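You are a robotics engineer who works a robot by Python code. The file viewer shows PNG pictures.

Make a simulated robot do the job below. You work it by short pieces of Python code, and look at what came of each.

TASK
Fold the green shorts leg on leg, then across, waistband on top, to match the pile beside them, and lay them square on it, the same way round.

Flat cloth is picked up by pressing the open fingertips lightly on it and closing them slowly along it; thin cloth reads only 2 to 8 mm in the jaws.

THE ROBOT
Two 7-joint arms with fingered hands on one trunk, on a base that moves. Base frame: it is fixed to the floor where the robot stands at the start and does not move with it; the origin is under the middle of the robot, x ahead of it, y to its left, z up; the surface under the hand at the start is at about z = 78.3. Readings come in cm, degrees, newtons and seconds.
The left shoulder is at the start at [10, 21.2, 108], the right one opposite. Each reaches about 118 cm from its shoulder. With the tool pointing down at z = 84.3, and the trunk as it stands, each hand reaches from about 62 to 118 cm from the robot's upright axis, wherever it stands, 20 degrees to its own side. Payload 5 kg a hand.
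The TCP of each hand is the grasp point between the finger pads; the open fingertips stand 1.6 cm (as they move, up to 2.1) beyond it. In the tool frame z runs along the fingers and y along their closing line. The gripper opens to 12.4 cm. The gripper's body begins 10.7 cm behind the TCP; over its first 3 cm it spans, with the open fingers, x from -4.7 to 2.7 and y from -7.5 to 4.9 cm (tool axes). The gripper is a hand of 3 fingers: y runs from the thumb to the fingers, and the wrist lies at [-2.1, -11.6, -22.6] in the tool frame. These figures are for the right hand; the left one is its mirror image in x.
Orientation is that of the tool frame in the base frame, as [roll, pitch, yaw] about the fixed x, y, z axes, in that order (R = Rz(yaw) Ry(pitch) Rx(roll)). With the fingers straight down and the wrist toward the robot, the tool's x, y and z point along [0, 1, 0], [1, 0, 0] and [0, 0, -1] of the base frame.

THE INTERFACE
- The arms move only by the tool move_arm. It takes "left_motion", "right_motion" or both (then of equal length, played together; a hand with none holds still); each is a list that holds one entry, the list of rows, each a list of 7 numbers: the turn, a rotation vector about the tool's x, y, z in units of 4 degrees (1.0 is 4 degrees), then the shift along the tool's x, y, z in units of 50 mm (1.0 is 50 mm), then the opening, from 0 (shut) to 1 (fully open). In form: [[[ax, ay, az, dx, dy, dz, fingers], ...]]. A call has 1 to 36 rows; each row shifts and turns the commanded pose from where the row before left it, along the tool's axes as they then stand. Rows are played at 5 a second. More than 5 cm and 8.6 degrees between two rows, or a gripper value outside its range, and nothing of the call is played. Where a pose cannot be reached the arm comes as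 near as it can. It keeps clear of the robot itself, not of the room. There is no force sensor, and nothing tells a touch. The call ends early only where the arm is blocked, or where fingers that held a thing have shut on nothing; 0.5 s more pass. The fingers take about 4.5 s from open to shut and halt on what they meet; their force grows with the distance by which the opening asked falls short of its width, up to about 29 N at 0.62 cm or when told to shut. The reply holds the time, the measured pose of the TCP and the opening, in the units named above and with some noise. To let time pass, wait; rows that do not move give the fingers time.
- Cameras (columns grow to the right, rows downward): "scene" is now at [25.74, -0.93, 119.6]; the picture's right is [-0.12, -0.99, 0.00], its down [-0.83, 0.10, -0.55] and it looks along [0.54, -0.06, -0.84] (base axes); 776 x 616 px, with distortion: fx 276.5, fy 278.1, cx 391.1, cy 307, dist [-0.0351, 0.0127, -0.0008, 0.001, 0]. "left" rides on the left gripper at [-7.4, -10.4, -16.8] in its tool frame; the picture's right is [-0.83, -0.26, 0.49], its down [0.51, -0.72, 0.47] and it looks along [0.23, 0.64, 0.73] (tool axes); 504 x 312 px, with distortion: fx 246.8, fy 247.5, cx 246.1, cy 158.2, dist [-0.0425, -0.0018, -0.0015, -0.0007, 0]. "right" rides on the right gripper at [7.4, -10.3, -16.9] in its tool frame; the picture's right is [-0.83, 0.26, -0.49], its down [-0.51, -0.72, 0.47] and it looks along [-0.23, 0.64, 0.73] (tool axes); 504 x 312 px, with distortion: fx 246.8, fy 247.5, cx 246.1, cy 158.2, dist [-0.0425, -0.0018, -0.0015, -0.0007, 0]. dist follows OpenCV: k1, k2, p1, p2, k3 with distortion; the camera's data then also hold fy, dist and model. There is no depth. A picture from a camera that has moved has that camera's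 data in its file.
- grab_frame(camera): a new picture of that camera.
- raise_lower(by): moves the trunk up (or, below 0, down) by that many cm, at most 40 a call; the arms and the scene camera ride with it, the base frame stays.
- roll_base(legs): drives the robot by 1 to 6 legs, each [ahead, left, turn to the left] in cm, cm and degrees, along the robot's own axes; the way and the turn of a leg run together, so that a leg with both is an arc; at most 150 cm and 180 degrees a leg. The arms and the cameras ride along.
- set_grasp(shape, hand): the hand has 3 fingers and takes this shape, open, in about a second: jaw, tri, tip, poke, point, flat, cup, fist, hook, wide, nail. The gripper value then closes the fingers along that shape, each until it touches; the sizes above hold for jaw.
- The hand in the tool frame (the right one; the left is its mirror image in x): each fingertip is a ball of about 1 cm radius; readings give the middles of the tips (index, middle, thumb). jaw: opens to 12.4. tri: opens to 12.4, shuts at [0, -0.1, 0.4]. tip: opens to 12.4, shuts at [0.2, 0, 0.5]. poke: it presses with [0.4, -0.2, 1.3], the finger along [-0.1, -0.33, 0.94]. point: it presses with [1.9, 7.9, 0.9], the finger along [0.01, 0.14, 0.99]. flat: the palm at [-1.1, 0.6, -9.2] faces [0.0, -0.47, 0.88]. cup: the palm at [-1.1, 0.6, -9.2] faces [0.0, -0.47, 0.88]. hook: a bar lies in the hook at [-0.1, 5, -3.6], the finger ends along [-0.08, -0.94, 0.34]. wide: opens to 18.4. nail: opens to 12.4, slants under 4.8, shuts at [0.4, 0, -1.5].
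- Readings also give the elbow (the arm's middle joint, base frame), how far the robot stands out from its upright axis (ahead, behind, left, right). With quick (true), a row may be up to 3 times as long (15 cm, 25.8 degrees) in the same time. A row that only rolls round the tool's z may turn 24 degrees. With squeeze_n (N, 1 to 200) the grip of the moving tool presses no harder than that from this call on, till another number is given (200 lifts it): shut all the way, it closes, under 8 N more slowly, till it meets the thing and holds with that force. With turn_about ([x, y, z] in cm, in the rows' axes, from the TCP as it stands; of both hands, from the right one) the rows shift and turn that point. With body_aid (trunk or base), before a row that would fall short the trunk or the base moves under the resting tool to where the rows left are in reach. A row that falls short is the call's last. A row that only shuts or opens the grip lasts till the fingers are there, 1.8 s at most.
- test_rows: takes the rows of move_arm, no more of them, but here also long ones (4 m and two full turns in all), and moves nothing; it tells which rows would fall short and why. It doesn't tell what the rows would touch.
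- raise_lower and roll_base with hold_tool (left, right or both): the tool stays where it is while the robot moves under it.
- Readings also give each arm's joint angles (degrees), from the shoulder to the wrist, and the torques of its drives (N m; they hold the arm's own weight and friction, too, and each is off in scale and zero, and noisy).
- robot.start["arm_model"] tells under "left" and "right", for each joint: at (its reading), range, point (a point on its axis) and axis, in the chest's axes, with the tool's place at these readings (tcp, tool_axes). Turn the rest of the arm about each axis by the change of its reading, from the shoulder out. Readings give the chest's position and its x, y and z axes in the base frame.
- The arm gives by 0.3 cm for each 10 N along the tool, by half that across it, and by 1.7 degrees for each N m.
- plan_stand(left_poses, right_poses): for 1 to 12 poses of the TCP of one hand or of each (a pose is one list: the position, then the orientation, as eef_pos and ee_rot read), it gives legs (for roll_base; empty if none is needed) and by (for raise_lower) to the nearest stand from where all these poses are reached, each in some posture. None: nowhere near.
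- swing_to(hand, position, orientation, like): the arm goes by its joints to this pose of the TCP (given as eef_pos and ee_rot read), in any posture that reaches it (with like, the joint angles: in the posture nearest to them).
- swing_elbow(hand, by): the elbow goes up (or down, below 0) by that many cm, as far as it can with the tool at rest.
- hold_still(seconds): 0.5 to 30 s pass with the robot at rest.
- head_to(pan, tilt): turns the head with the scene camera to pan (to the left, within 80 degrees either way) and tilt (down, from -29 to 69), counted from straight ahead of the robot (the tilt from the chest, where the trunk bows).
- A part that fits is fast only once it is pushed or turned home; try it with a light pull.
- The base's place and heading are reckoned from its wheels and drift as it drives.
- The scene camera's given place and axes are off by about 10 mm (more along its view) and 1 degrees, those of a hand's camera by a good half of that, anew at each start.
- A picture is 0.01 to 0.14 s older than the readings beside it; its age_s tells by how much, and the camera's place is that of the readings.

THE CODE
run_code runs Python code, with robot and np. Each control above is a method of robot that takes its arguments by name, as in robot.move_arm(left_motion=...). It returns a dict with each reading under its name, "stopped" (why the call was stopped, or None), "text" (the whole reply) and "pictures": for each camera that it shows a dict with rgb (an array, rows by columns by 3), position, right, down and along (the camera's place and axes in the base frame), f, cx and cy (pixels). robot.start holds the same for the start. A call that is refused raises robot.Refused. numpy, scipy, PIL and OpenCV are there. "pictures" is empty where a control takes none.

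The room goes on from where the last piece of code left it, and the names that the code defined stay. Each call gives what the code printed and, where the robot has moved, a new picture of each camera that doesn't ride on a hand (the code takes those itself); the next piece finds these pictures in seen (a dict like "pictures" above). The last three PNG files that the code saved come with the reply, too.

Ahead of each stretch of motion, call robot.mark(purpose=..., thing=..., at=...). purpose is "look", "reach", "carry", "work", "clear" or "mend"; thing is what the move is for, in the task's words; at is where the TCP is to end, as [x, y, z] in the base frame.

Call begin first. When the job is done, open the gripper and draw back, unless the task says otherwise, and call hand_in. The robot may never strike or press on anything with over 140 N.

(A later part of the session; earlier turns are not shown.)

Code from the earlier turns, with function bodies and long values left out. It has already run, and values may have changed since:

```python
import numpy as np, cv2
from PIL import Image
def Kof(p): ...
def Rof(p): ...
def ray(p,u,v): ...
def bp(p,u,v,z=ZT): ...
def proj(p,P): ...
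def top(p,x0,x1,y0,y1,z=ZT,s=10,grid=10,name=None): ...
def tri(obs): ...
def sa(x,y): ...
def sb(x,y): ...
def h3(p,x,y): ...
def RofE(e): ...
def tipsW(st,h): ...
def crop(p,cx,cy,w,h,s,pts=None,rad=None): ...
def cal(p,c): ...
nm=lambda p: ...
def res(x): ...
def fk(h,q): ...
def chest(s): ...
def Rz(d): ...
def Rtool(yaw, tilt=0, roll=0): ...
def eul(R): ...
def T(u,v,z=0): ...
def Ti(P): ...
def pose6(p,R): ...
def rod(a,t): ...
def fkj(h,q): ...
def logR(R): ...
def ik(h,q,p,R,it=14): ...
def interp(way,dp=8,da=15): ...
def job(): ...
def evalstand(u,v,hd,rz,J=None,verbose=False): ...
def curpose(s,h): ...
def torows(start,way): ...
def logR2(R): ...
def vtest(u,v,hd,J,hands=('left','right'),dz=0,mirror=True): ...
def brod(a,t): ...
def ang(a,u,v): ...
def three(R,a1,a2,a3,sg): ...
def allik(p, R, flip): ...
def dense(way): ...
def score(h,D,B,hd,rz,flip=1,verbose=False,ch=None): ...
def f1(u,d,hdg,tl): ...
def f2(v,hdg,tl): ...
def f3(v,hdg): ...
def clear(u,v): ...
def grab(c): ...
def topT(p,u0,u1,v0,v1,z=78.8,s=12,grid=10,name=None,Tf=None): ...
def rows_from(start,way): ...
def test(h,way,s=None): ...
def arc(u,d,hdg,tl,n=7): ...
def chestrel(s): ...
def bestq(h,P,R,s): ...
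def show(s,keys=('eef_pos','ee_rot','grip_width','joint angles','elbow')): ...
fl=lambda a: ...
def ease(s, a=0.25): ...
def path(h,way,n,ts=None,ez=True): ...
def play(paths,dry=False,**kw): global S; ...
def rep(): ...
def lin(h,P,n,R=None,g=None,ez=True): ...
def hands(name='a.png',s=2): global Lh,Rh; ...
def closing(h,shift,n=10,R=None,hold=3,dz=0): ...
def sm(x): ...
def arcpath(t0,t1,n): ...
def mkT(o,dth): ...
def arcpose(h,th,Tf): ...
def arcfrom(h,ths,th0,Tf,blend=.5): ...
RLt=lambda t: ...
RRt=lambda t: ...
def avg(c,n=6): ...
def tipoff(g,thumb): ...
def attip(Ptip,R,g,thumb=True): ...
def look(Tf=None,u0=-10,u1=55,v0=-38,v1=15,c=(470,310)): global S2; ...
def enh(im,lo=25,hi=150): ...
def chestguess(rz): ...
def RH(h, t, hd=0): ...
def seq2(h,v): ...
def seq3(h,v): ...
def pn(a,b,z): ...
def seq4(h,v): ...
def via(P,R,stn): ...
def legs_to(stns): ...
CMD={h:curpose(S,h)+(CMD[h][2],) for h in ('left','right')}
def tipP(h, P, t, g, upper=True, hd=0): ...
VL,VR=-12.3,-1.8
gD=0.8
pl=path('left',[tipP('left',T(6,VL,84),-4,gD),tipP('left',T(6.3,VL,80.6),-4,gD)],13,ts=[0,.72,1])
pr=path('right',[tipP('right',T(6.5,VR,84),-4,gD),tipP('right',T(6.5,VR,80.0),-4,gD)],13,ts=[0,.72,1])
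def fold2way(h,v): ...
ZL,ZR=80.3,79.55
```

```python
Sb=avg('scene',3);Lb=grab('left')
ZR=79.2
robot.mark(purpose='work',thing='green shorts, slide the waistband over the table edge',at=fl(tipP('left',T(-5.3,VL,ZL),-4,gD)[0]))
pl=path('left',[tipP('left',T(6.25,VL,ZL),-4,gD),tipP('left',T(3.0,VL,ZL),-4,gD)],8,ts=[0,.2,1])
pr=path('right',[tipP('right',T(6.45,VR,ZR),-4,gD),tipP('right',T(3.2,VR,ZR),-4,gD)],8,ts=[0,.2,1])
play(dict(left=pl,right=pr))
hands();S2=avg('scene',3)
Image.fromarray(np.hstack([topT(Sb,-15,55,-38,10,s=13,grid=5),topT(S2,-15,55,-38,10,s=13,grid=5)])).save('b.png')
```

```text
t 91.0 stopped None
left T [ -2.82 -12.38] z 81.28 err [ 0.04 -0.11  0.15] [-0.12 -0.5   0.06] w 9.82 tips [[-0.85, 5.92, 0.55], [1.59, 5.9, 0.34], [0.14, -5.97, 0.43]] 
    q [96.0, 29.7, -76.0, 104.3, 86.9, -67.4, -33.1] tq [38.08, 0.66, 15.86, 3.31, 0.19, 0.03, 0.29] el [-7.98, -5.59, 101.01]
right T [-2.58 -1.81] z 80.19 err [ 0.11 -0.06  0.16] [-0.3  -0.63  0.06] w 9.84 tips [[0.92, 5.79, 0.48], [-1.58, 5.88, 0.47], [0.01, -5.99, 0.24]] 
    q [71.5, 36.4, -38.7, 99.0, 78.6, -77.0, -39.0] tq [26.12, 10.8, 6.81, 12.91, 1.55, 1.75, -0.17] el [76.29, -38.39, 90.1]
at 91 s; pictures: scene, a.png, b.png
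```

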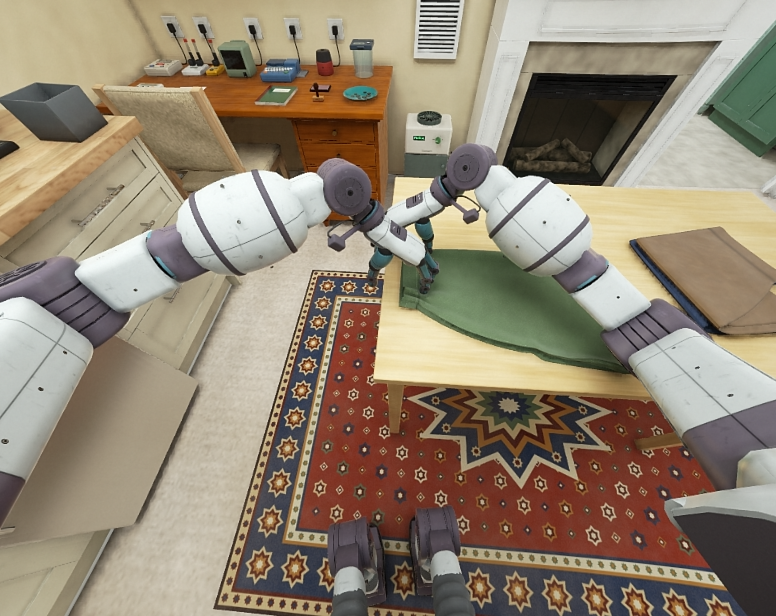

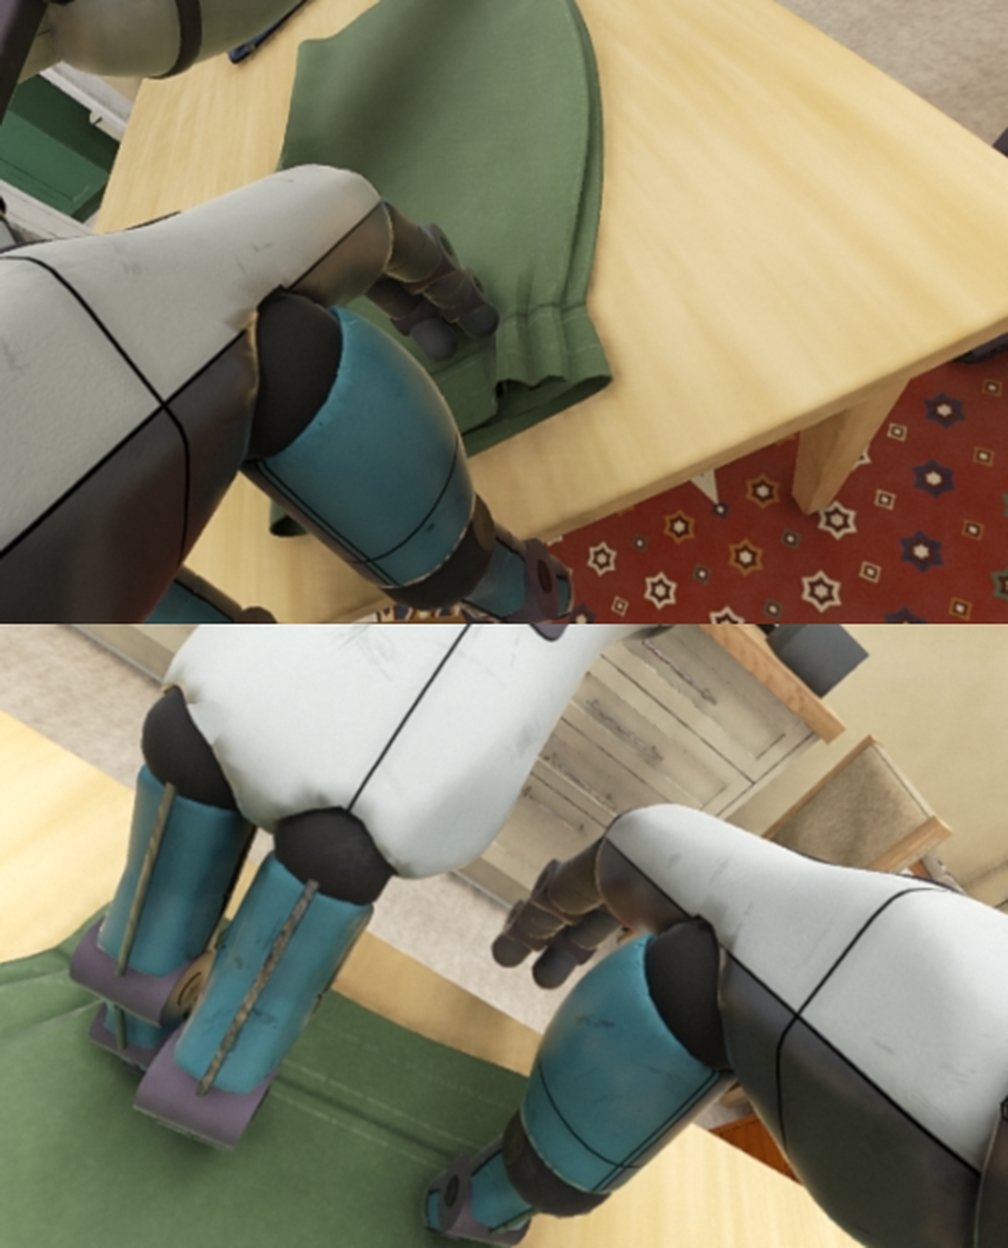

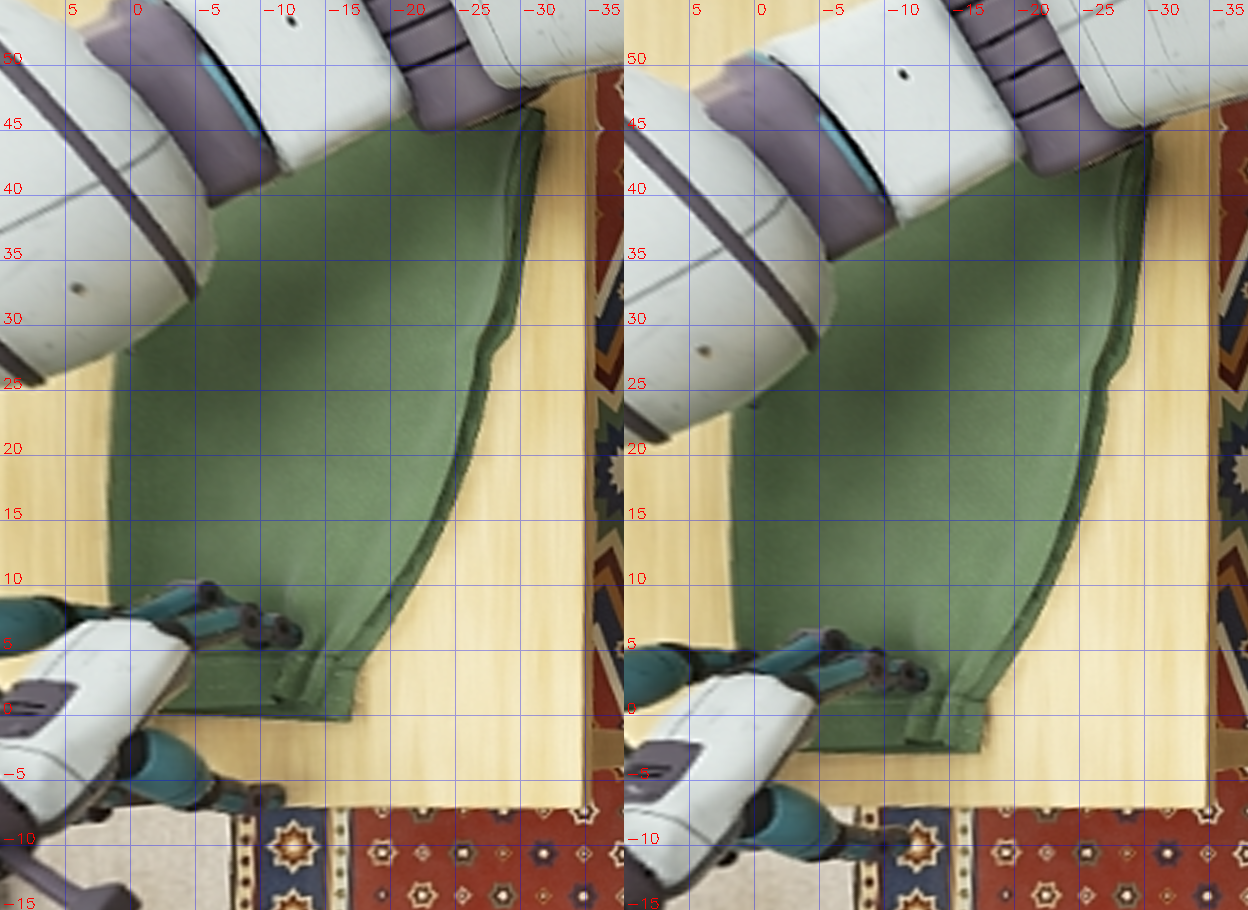

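```python
pl=path('left',[tipP('left',T(-5.6,VL,ZL+.05),-4,gD)],12)
pr=path('right',[tipP('right',T(-5.4,VR,ZR+.03),-4,gD)],12)
play(dict(left=pl,right=pr))
hands();S2=avg('scene',3)
Image.fromarray(np.hstack([topT(Lh,-20,45,-38,10,s=13,grid=5),topT(S2,-20,45,-38,10,s=13,grid=5)])).save('b.png')
a,_,_=crop(S2,390,280,120,120,8);Image.fromarray(a).save('c.png')
```

```text
t 93.9 stopped None
left T [-11.45 -12.35] z 81.29 err [ 0.03 -0.07  0.11] [-0.08 -0.4   0.06] w 9.65 tips [[-0.91, 5.81, 0.44], [1.61, 5.89, 0.47], [0.14, -5.97, 0.43]] 
    q [95.3, 37.8, -73.8, 105.2, 91.6, -68.7, -40.7] tq [37.39, 3.67, 16.09, 3.45, 0.05, 0.11, 0.31] el [-14.5, -7.29, 101.88]
right T [-11.24  -1.88] z 80.22 err [ 0.03 -0.1   0.16] [-0.25 -0.54  0.16] w 9.86 tips [[0.92, 5.79, 0.48], [-1.58, 5.88, 0.47], [0.02, -5.96, 0.39]] 
    q [75.0, 28.6, -42.6, 95.9, 73.2, -76.5, -34.5] tq [28.36, 4.08, 7.31, 12.33, 1.62, 1.68, -0.14] el [71.5, -33.2, 89.12]
at 94 s; pictures: scene, a.png, b.png, c.png
```

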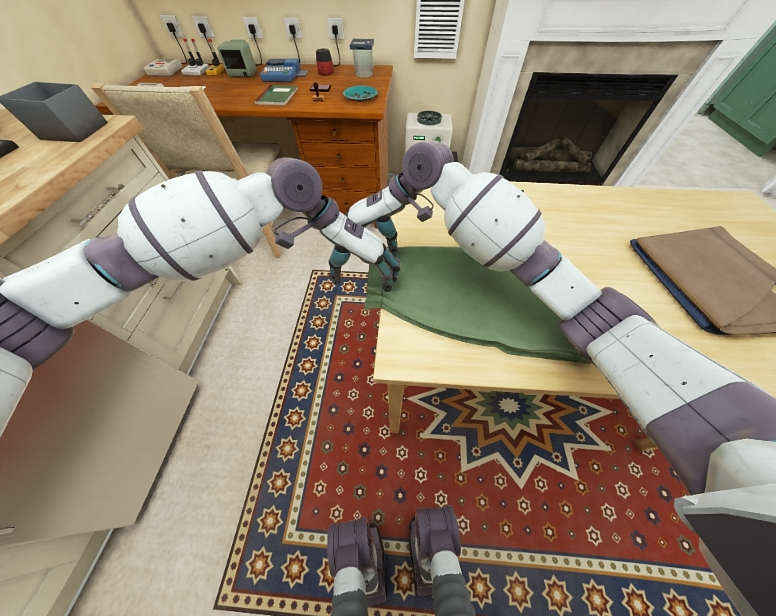

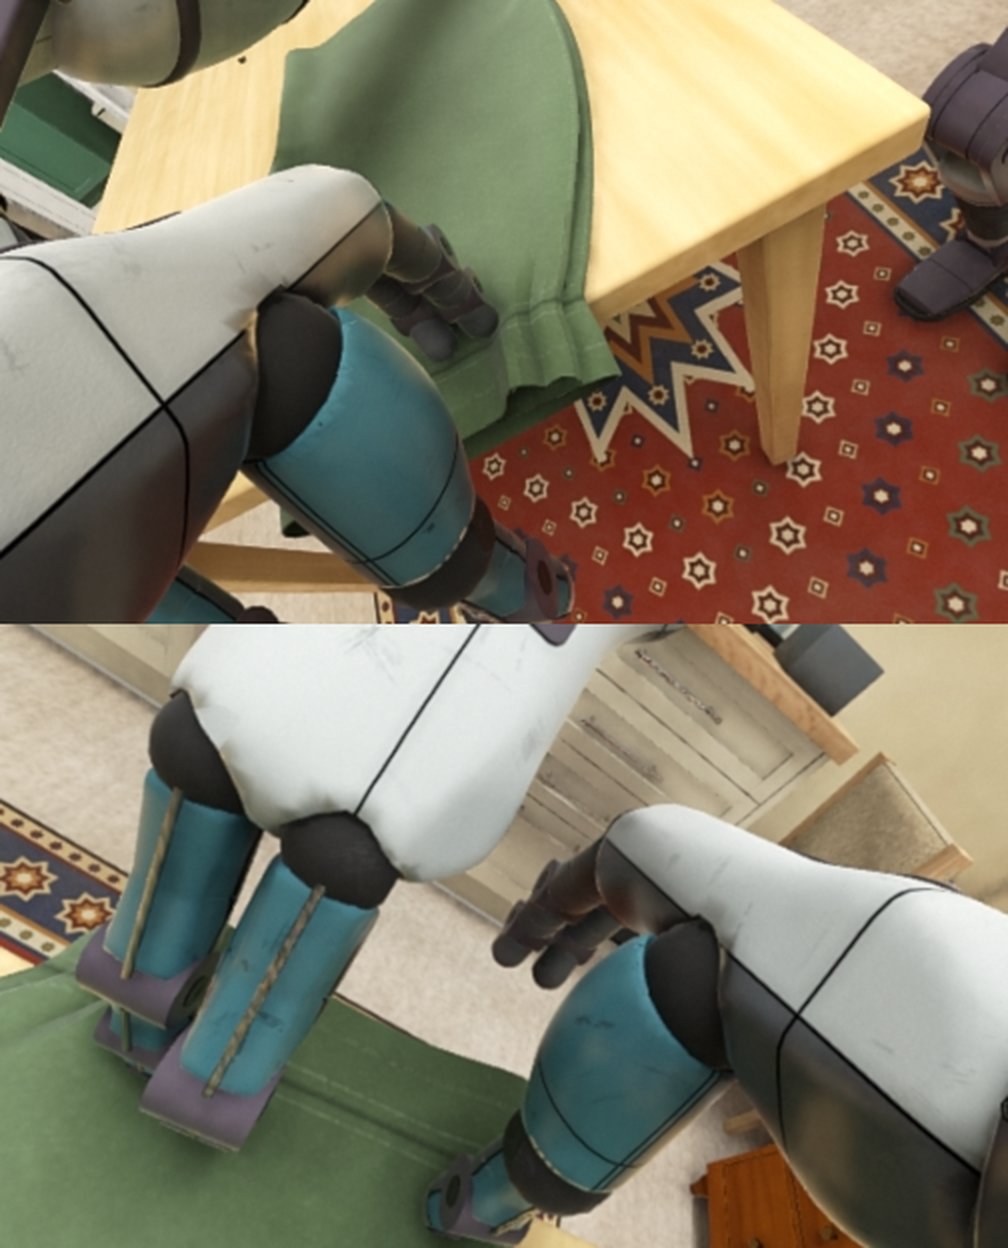

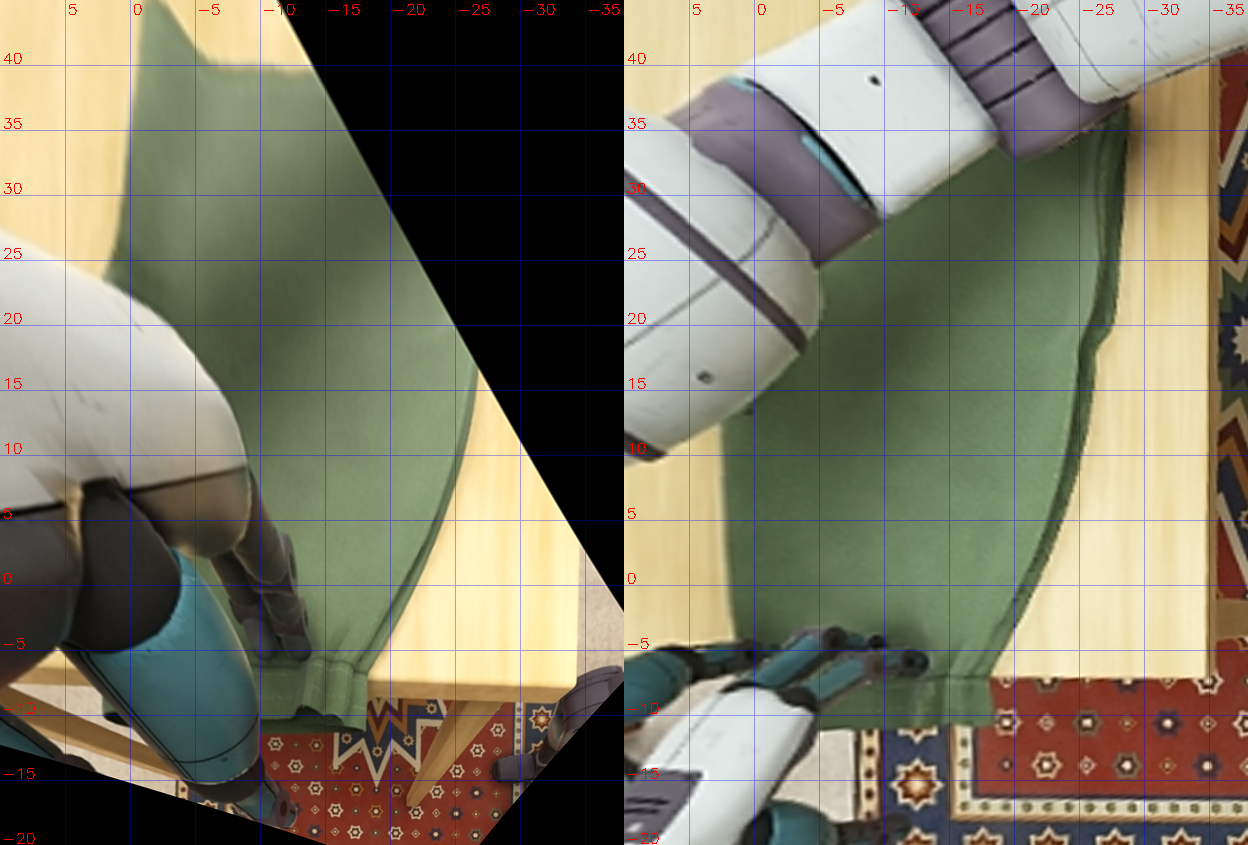

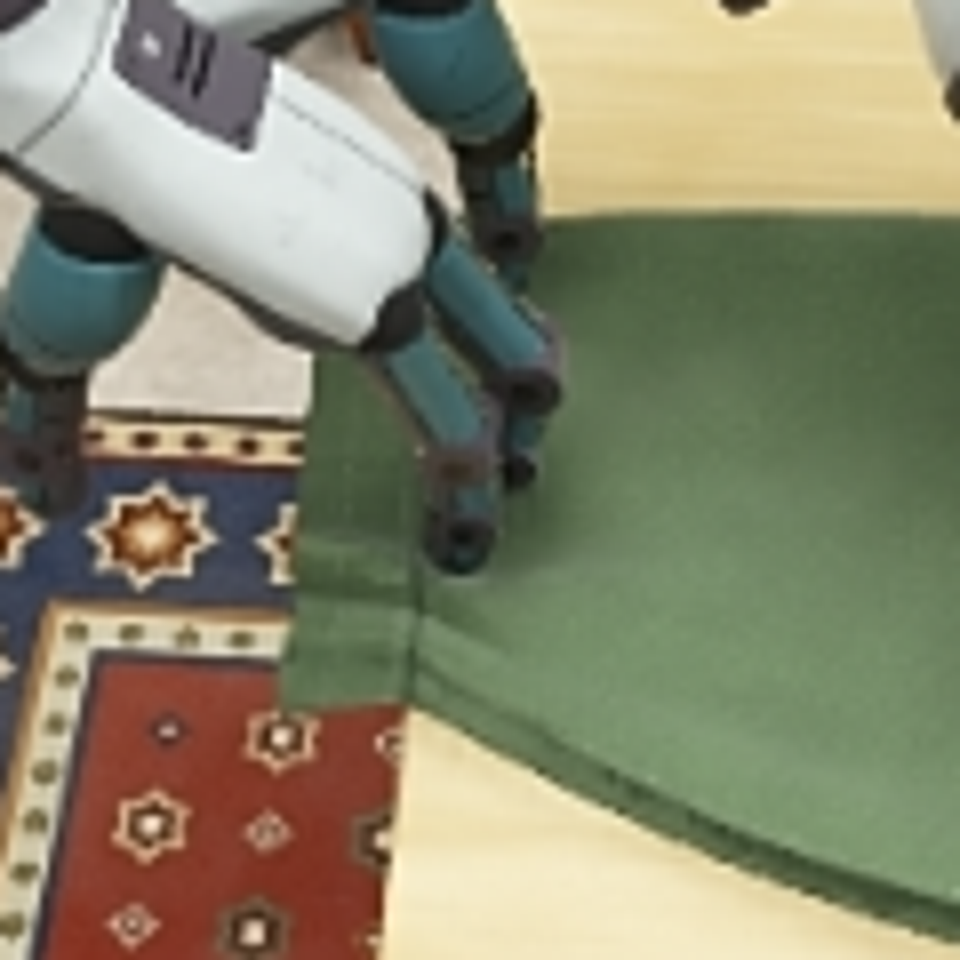

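```python
OZ=dict(left=0.57,right=-0.55)
def segs(h,keys):
    # keys: list of (pose, rows); pchip through them, uniform in rows
    ns=np.cumsum([0]+[k[1] for k in keys]);return path(h,[k[0] for k in keys],int(ns[-1]),ts=ns/ns[-1],ez=False)
def scoop(h,v):
    o=OZ[h]
    return segs(h,[(tipP(h,T(-5.4,v,81.3+o),3,gD),3),(tipP(h,T(-4.6,v,82.4+o),28,.76),4),(tipP(h,T(-4,v,83+o),52,.68),5),
      (tipP(h,T(-9.1,v,77.6+o),52,.35,False),8),(tipP(h,T(-8.4,v,79.5+o),52,.15,False),5),(tipP(h,T(-7.9,v,80.1+o),52,0,False),4),(tipP(h,T(-7.9,v,80.1+o),52,0,False),2)])
VL,VR=-12.6,-2.1
P_=dict(left=scoop('left',VL),right=scoop('right',VR))
for h in P_:
    print(h,[(round(Ti(p+R@tipoff(g,h=='left'))[0],1),round((p+R@tipoff(g,h=='left'))[2]-OZ[h],1)) for p,R,g in P_[h]])
play(P_,dry=True)
robot.mark(purpose='reach',thing='green shorts, waistband',at=fl(P_['left'][-1][0]))
play(P_)
hands();S2=avg('scene',3);a,_,_=crop(S2,390,280,140,140,8);Image.fromarray(a).save('c.png')
```

```text
left [(np.float64(-17.4), np.float64(80.8)), (np.float64(-17.4), np.float64(80.8)), (np.float64(-17.3), np.float64(80.7)), (np.float64(-16.9), np.float64(79.9)), (np.float64(-16.3), np.float64(78.9)), (np.float64(-15.5), np.float64(77.9)), (np.float64(-14.7), np.float64(77.0)), (np.float64(-13.8), np.float64(76.4)), (np.float64(-12.9), np.float64(75.9)), (np.float64(-11.9), np.float64(75.4)), (np.float64(-11.0), np.float64(75.0)), (np.float64(-10.4), np.float64(74.8)), (np.float64(-10.3), np.float64(75.0)), (np.float64(-10.1), np.float64(75.3)), (np.float64(-9.9), np.float64(75.6)), (np.float64(-9.8), np.float64(76.0)), (np.float64(-9.6), np.float64(76.4)), (np.float64(-9.4), np.float64(76.8)), (np.float64(-9.3), np.float64(77.2)), (np.float64(-9.1), np.float64(77.6)), (np.float64(-8.9), np.float64(78.0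)), (np.float64(-8.8), np.float64(78.4)), (np.float64(-8.7), np.float64(78.9)), (np.float64(-8.5), np.float64(79.2)), (np.float64(-8.4), np.float64(79.5)), (np.float64(-8.3), np.float64(79.7)), (np.float64(-8.2), np.float64(79.8)), (np.float64(-8.0), np.float64(79.9)), (np.float64(-7.9), np.float64(80.1)), (np.float64(-7.9), np.float64(80.1)), (np.float64(-7.9), np.float64(80.1))]
right [(np.float64(-17.4), np.float64(80.8)), (np.float64(-17.3), np.float64(80.8)), (np.float64(-17.3), np.float64(80.7)), (np.float64(-16.9), np.float64(79.9)), (np.float64(-16.3), np.float64(78.9)), (np.float64(-15.5), np.float64(77.9)), (np.float64(-14.7), np.float64(77.0)), (np.float64(-13.8), np.float64(76.4)), (np.float64(-12.9), np.float64(75.9)), (np.float64(-11.9), np.float64(75.4)), (np.float64(-11.0), np.float64(75.0)), (np.float64(-10.4), np.float64(74.8)), (np.float64(-10.3), np.float64(75.0)), (np.float64(-10.1), np.float64(75.3)), (np.float64(-9.9), np.float64(75.6)), (np.float64(-9.8), np.float64(76.0)), (np.float64(-9.6), np.float64(76.4)), (np.float64(-9.4), np.float64(76.8)), (np.float64(-9.3), np.float64(77.2)), (np.float64(-9.1), np.float64(77.6)), (np.float64(-8.9), np.float64(78.0)), (np.float64(-8.8), np.float64(78.4)), (np.float64(-8.7), np.float64(78.9)), (np.float64(-8.5), np.float64(79.2)), (np.float64(-8.4), np.float64(79.5)), (np.float64(-8.3), np.float64(79.7)), (np.float64(-8.2), np.float64(79.8)), (np.float64(-8.0), np.float64(79.9)), (np.float64(-7.9), np.float64(80.1)), (np.float64(-7.9), np.float64(80.1)), (np.float64(-7.9), np.float64(80.1))]
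left 31 max step cm 0.65 deg 6.25
right 31 max step cm 0.65 deg 6.25
every row is in reach
t 102.0 stopped None
left T [ -7.61 -12.62] z 81.78 err [-0.   -0.02  0.06] [-0.13 -0.05 -0.14] w 0.62 tips [[-0.68, 1.21, 0.48], [1.48, 0.92, 0.29], [-0.02, -0.97, 0.17]] 
    q [65.9, 35.2, -48.5, 92.6, 135.2, -62.0, -85.8] tq [32.26, 8.94, 13.7, 9.5, 1.75, -0.25, 0.41] el [-15.99, -18.5, 86.5]
right T [-7.61 -2.14] z 80.61 err [-0.01 -0.04  0.01] [0.22 0.23 0.16] w 0.43 tips [[0.97, 0.95, 0.51], [-1.48, 0.82, 0.33], [0.15, -1.12, 0.23]] 
    q [103.5, 18.6, -82.1, 81.6, 68.9, -103.7, -17.4] tq [34.65, -1.96, 10.02, 5.46, 0.09, -0.52, -0.47] el [65.88, -18.8, 104.99]
at 102 s; pictures: scene, a.png, c.png
```

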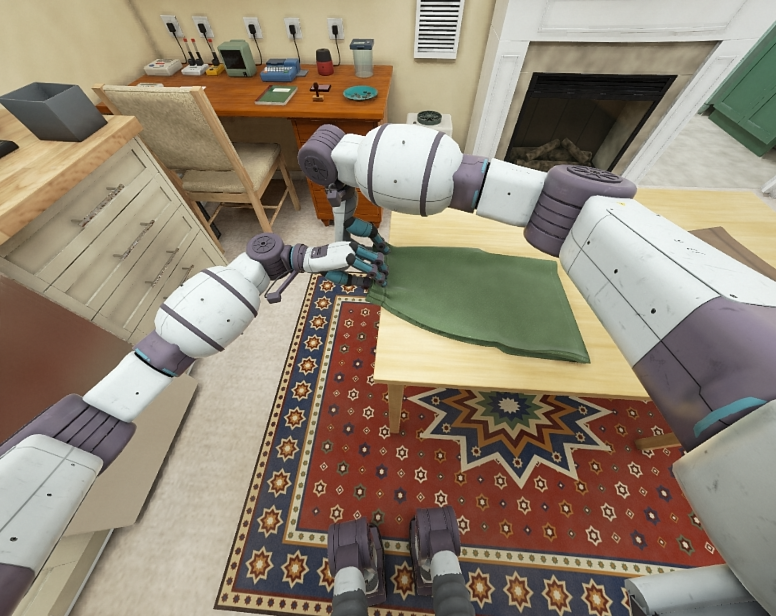

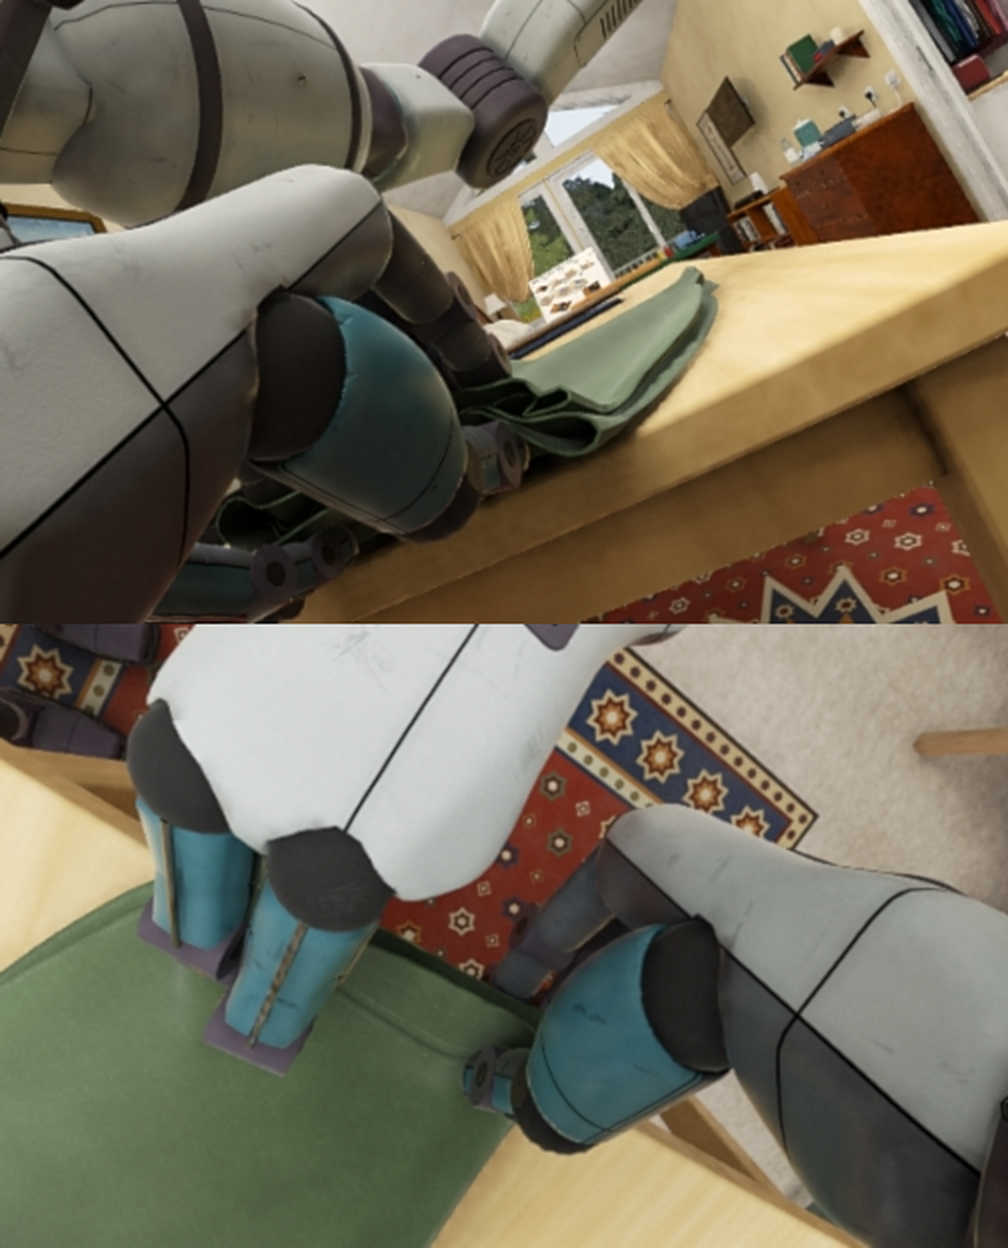

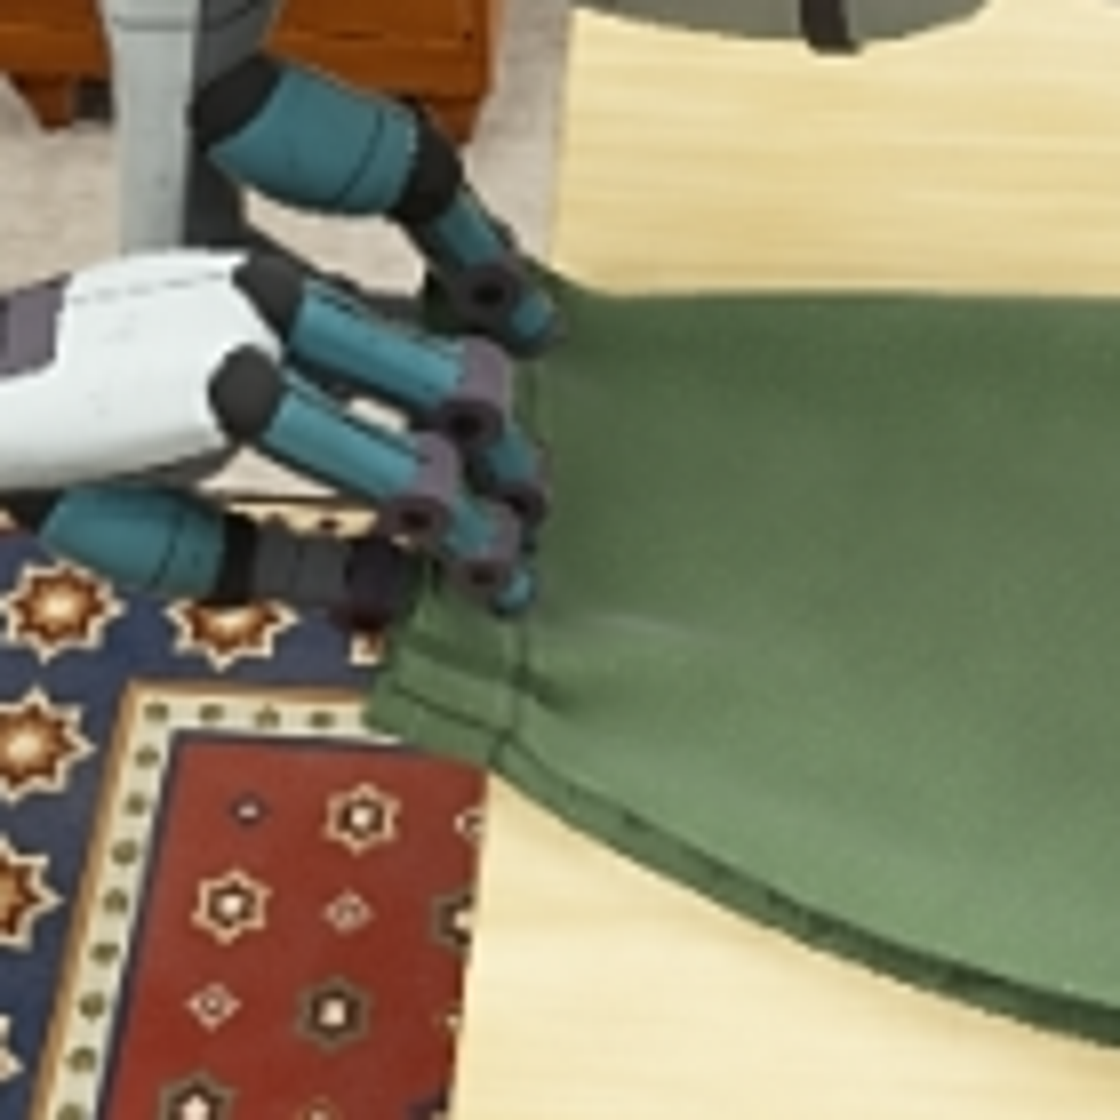

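```python
VV=dict(left=VL,right=VR)
def both(way,n,ts=None,hd=0,dv=0):
    return {h:path(h,[(T(u,VV[h]+dv,78.3+z+OZ[h]),RH(h,t,hd),g) for u,z,t,g in way],n,ts=ts) for h in VV}
P_=both([(-9.5,10,45,0),(-13,17.5,33,0),(-17,23.5,20,0)],20)
play(P_,dry=True)
robot.mark(purpose='work',thing='green shorts, fold across',at=fl(T(10,VL,82)))
play(P_)
def look2(u0=-20,u1=45,v0=-38,v1=12,c=(430,280),w=220):
    global S2
    hands();S2=avg('scene',3)
    topT(S2,u0,u1,v0,v1,s=16,grid=5,name='b.png')
    a,_,_=crop(S2,*c,w,200,6);Image.fromarray(a).save('c.png')
look2()
```

```text
left 20 max step cm 1.71 deg 2.60
right 20 max step cm 1.71 deg 2.60
every row is in reach
t 106.5 stopped None
left T [-16.9  -12.61] z 102.39 err [ 0.08 -0.05  0.02] [-0.18 -0.14  0.16] w 0.31 tips [[-0.36, 1.03, 0.54], [1.51, 0.92, 0.28], [0.23, -1.13, 0.29]] 
    q [97.2, 47.2, -56.6, 105.5, 121.0, -70.0, -50.1] tq [36.93, 5.44, 18.94, 2.13, 1.44, 0.96, 0.35] el [-21.7, -9.49, 106.11]
right T [-16.91  -2.12] z 101.29 err [ 0.07 -0.06  0.04] [ 0.23 -0.22  0.16] w 0.31 tips [[0.39, 1.13, 0.5], [-1.54, 0.7, 0.25], [0.13, -0.95, 0.18]] 
    q [111.4, 21.4, -66.0, 88.3, 84.0, -93.5, -14.9] tq [36.05, -1.39, 10.06, 4.44, 0.65, 1.04, -0.16] el [68.6, -18.6, 112.09]
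at 107 s; pictures: scene, a.png, b.png, c.png
```

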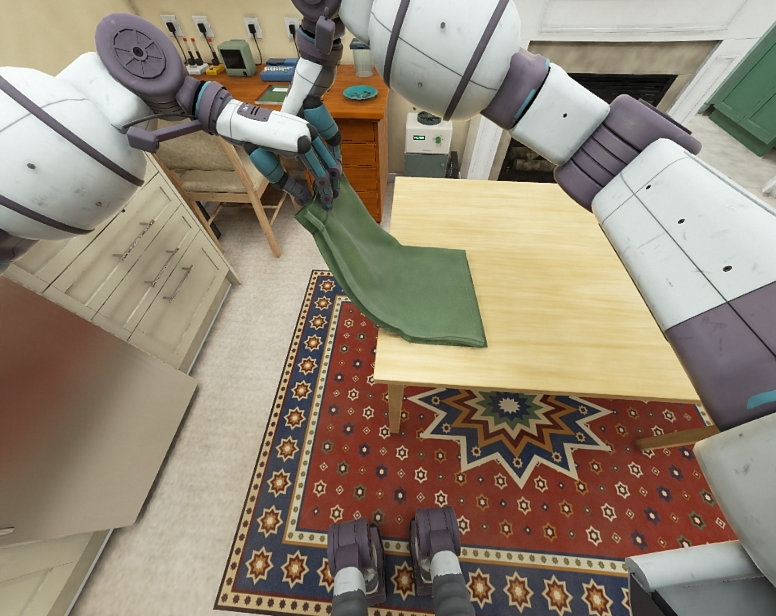

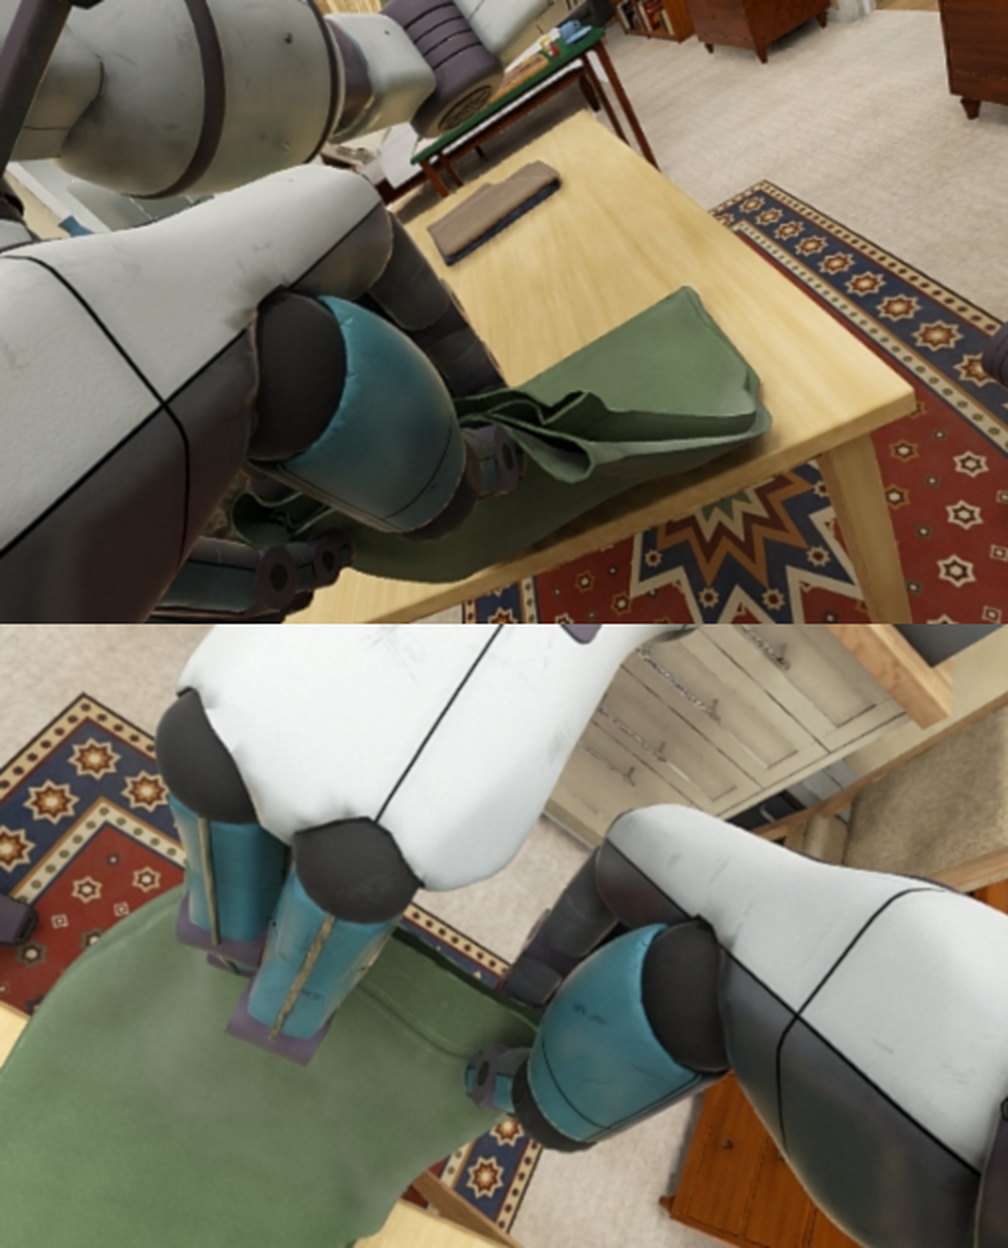

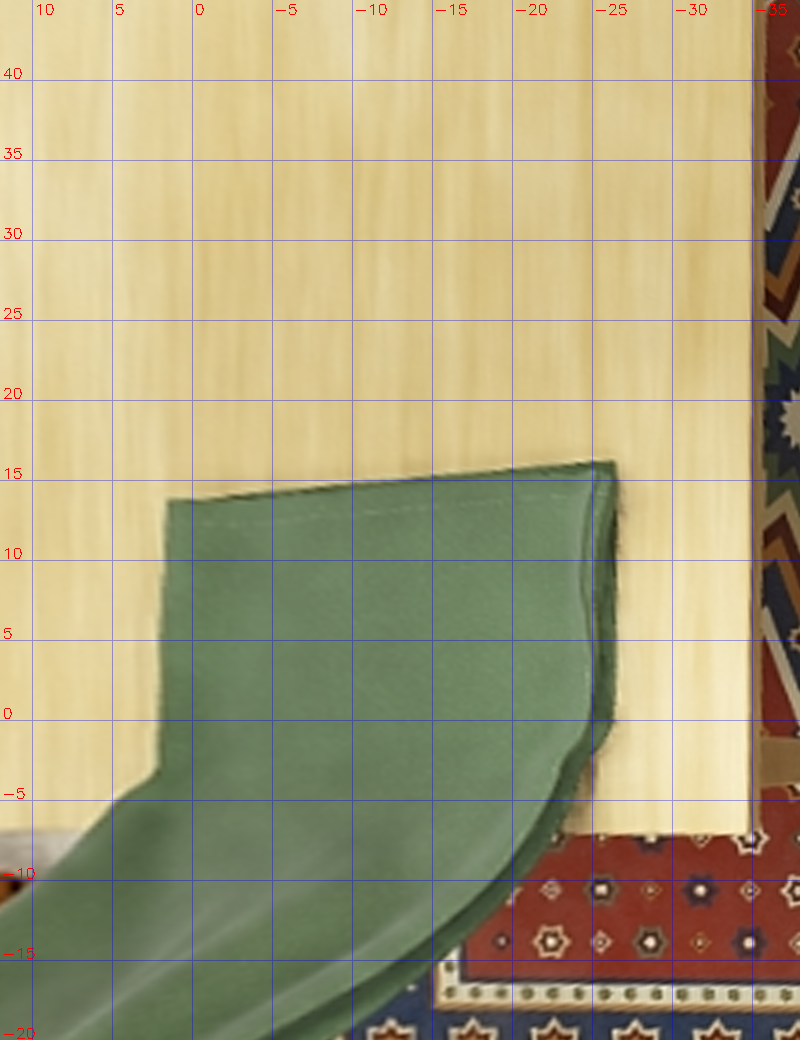

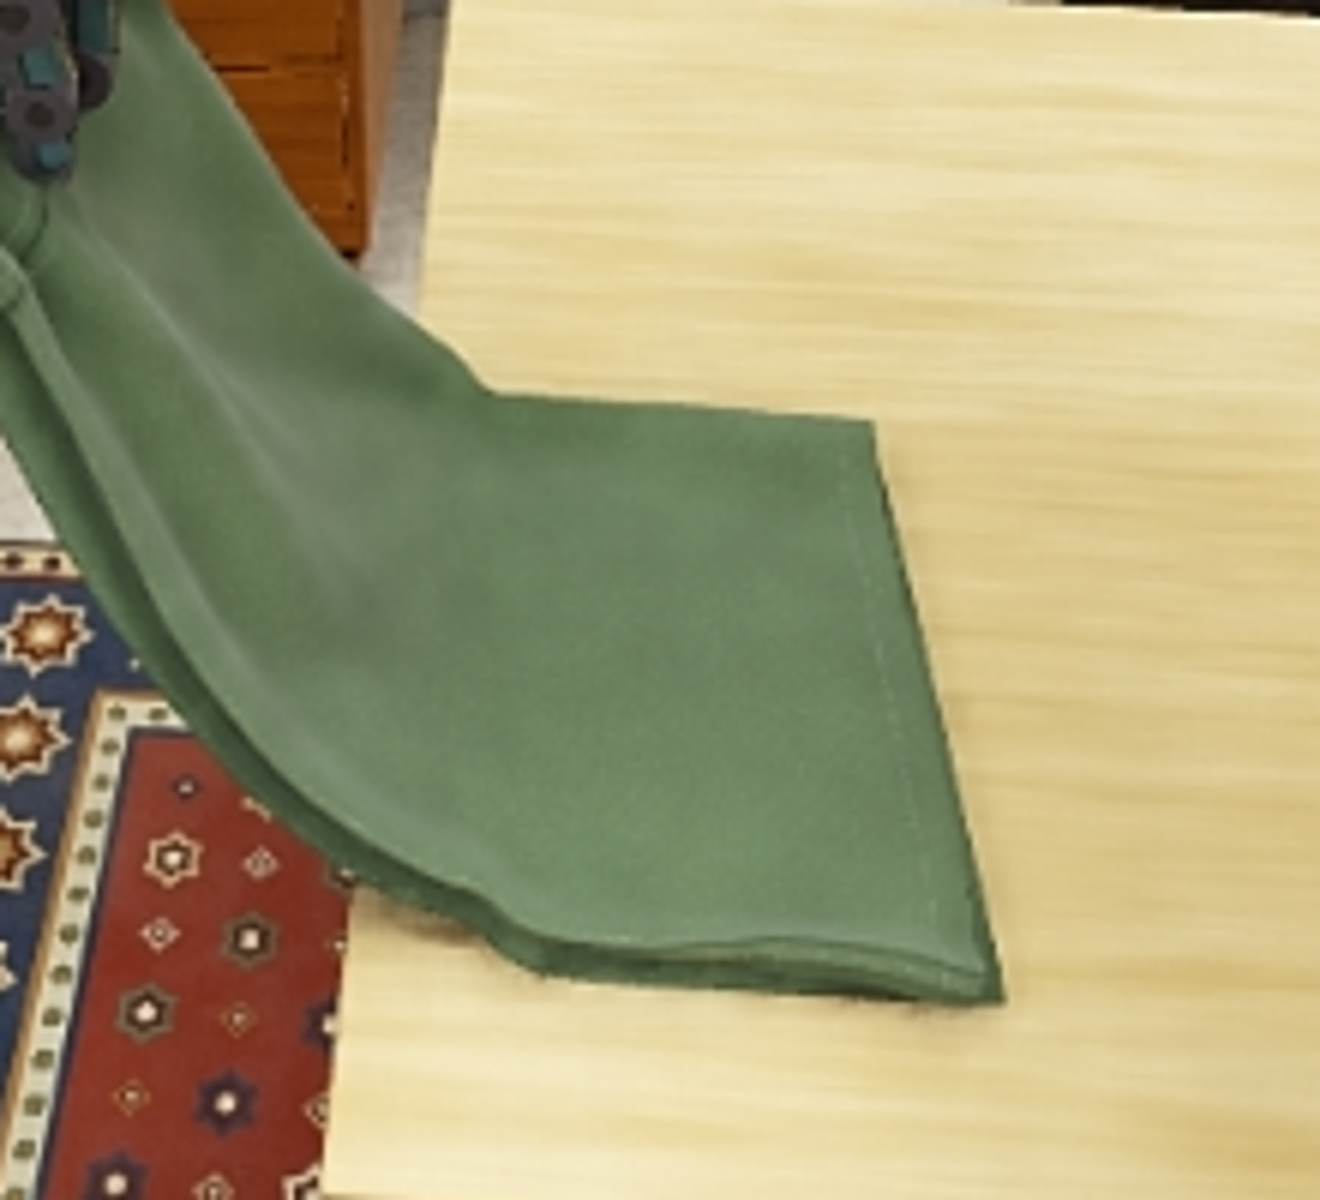

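```python
pl=path('left',[(T(-21.2,VL-3,78.3+24+OZ['left']),RH('left',22),0)],8)
pr=path('right',[(T(-20.0,VR-3,78.3+23.2+OZ['right']),RH('right',22),0)],8)
play(dict(left=pl,right=pr))
look2(c=(390,260),w=240)
PHD=15.4
Tp=mkT(T(59,7),PHD)
topT(Sb,-6,32,-34,6,z=81,s=22,grid=5,Tf=Tp,name='a.png');
```

```text
t 108.8 stopped None
left T [-21.14 -15.59] z 102.81 err [ 0.06 -0.01 -0.06] [-0.09  0.04  0.06] w 0.31 tips [[-0.36, 1.03, 0.54], [1.57, 0.92, 0.38], [0.23, -1.13, 0.29]] 
    q [93.7, 52.9, -52.9, 108.0, 125.1, -71.2, -53.4] tq [35.66, 7.9, 18.11, 2.14, 1.63, 0.59, 0.34] el [-25.89, -12.49, 106.09]
right T [-19.92  -5.15] z 100.97 err [ 0.05 -0.08  0.02] [-0.04 -0.09  0.16] w 0.31 tips [[0.39, 1.13, 0.5], [-1.54, 0.7, 0.25], [0.13, -0.95, 0.18]] 
    q [111.9, 18.3, -67.9, 89.3, 83.5, -94.3, -10.6] tq [34.93, -0.07, 10.54, 1.32, -0.05, 0.62, -0.35] el [66.3, -17.29, 112.5]
at 109 s; pictures: scene, b.png, c.png, a.png
```

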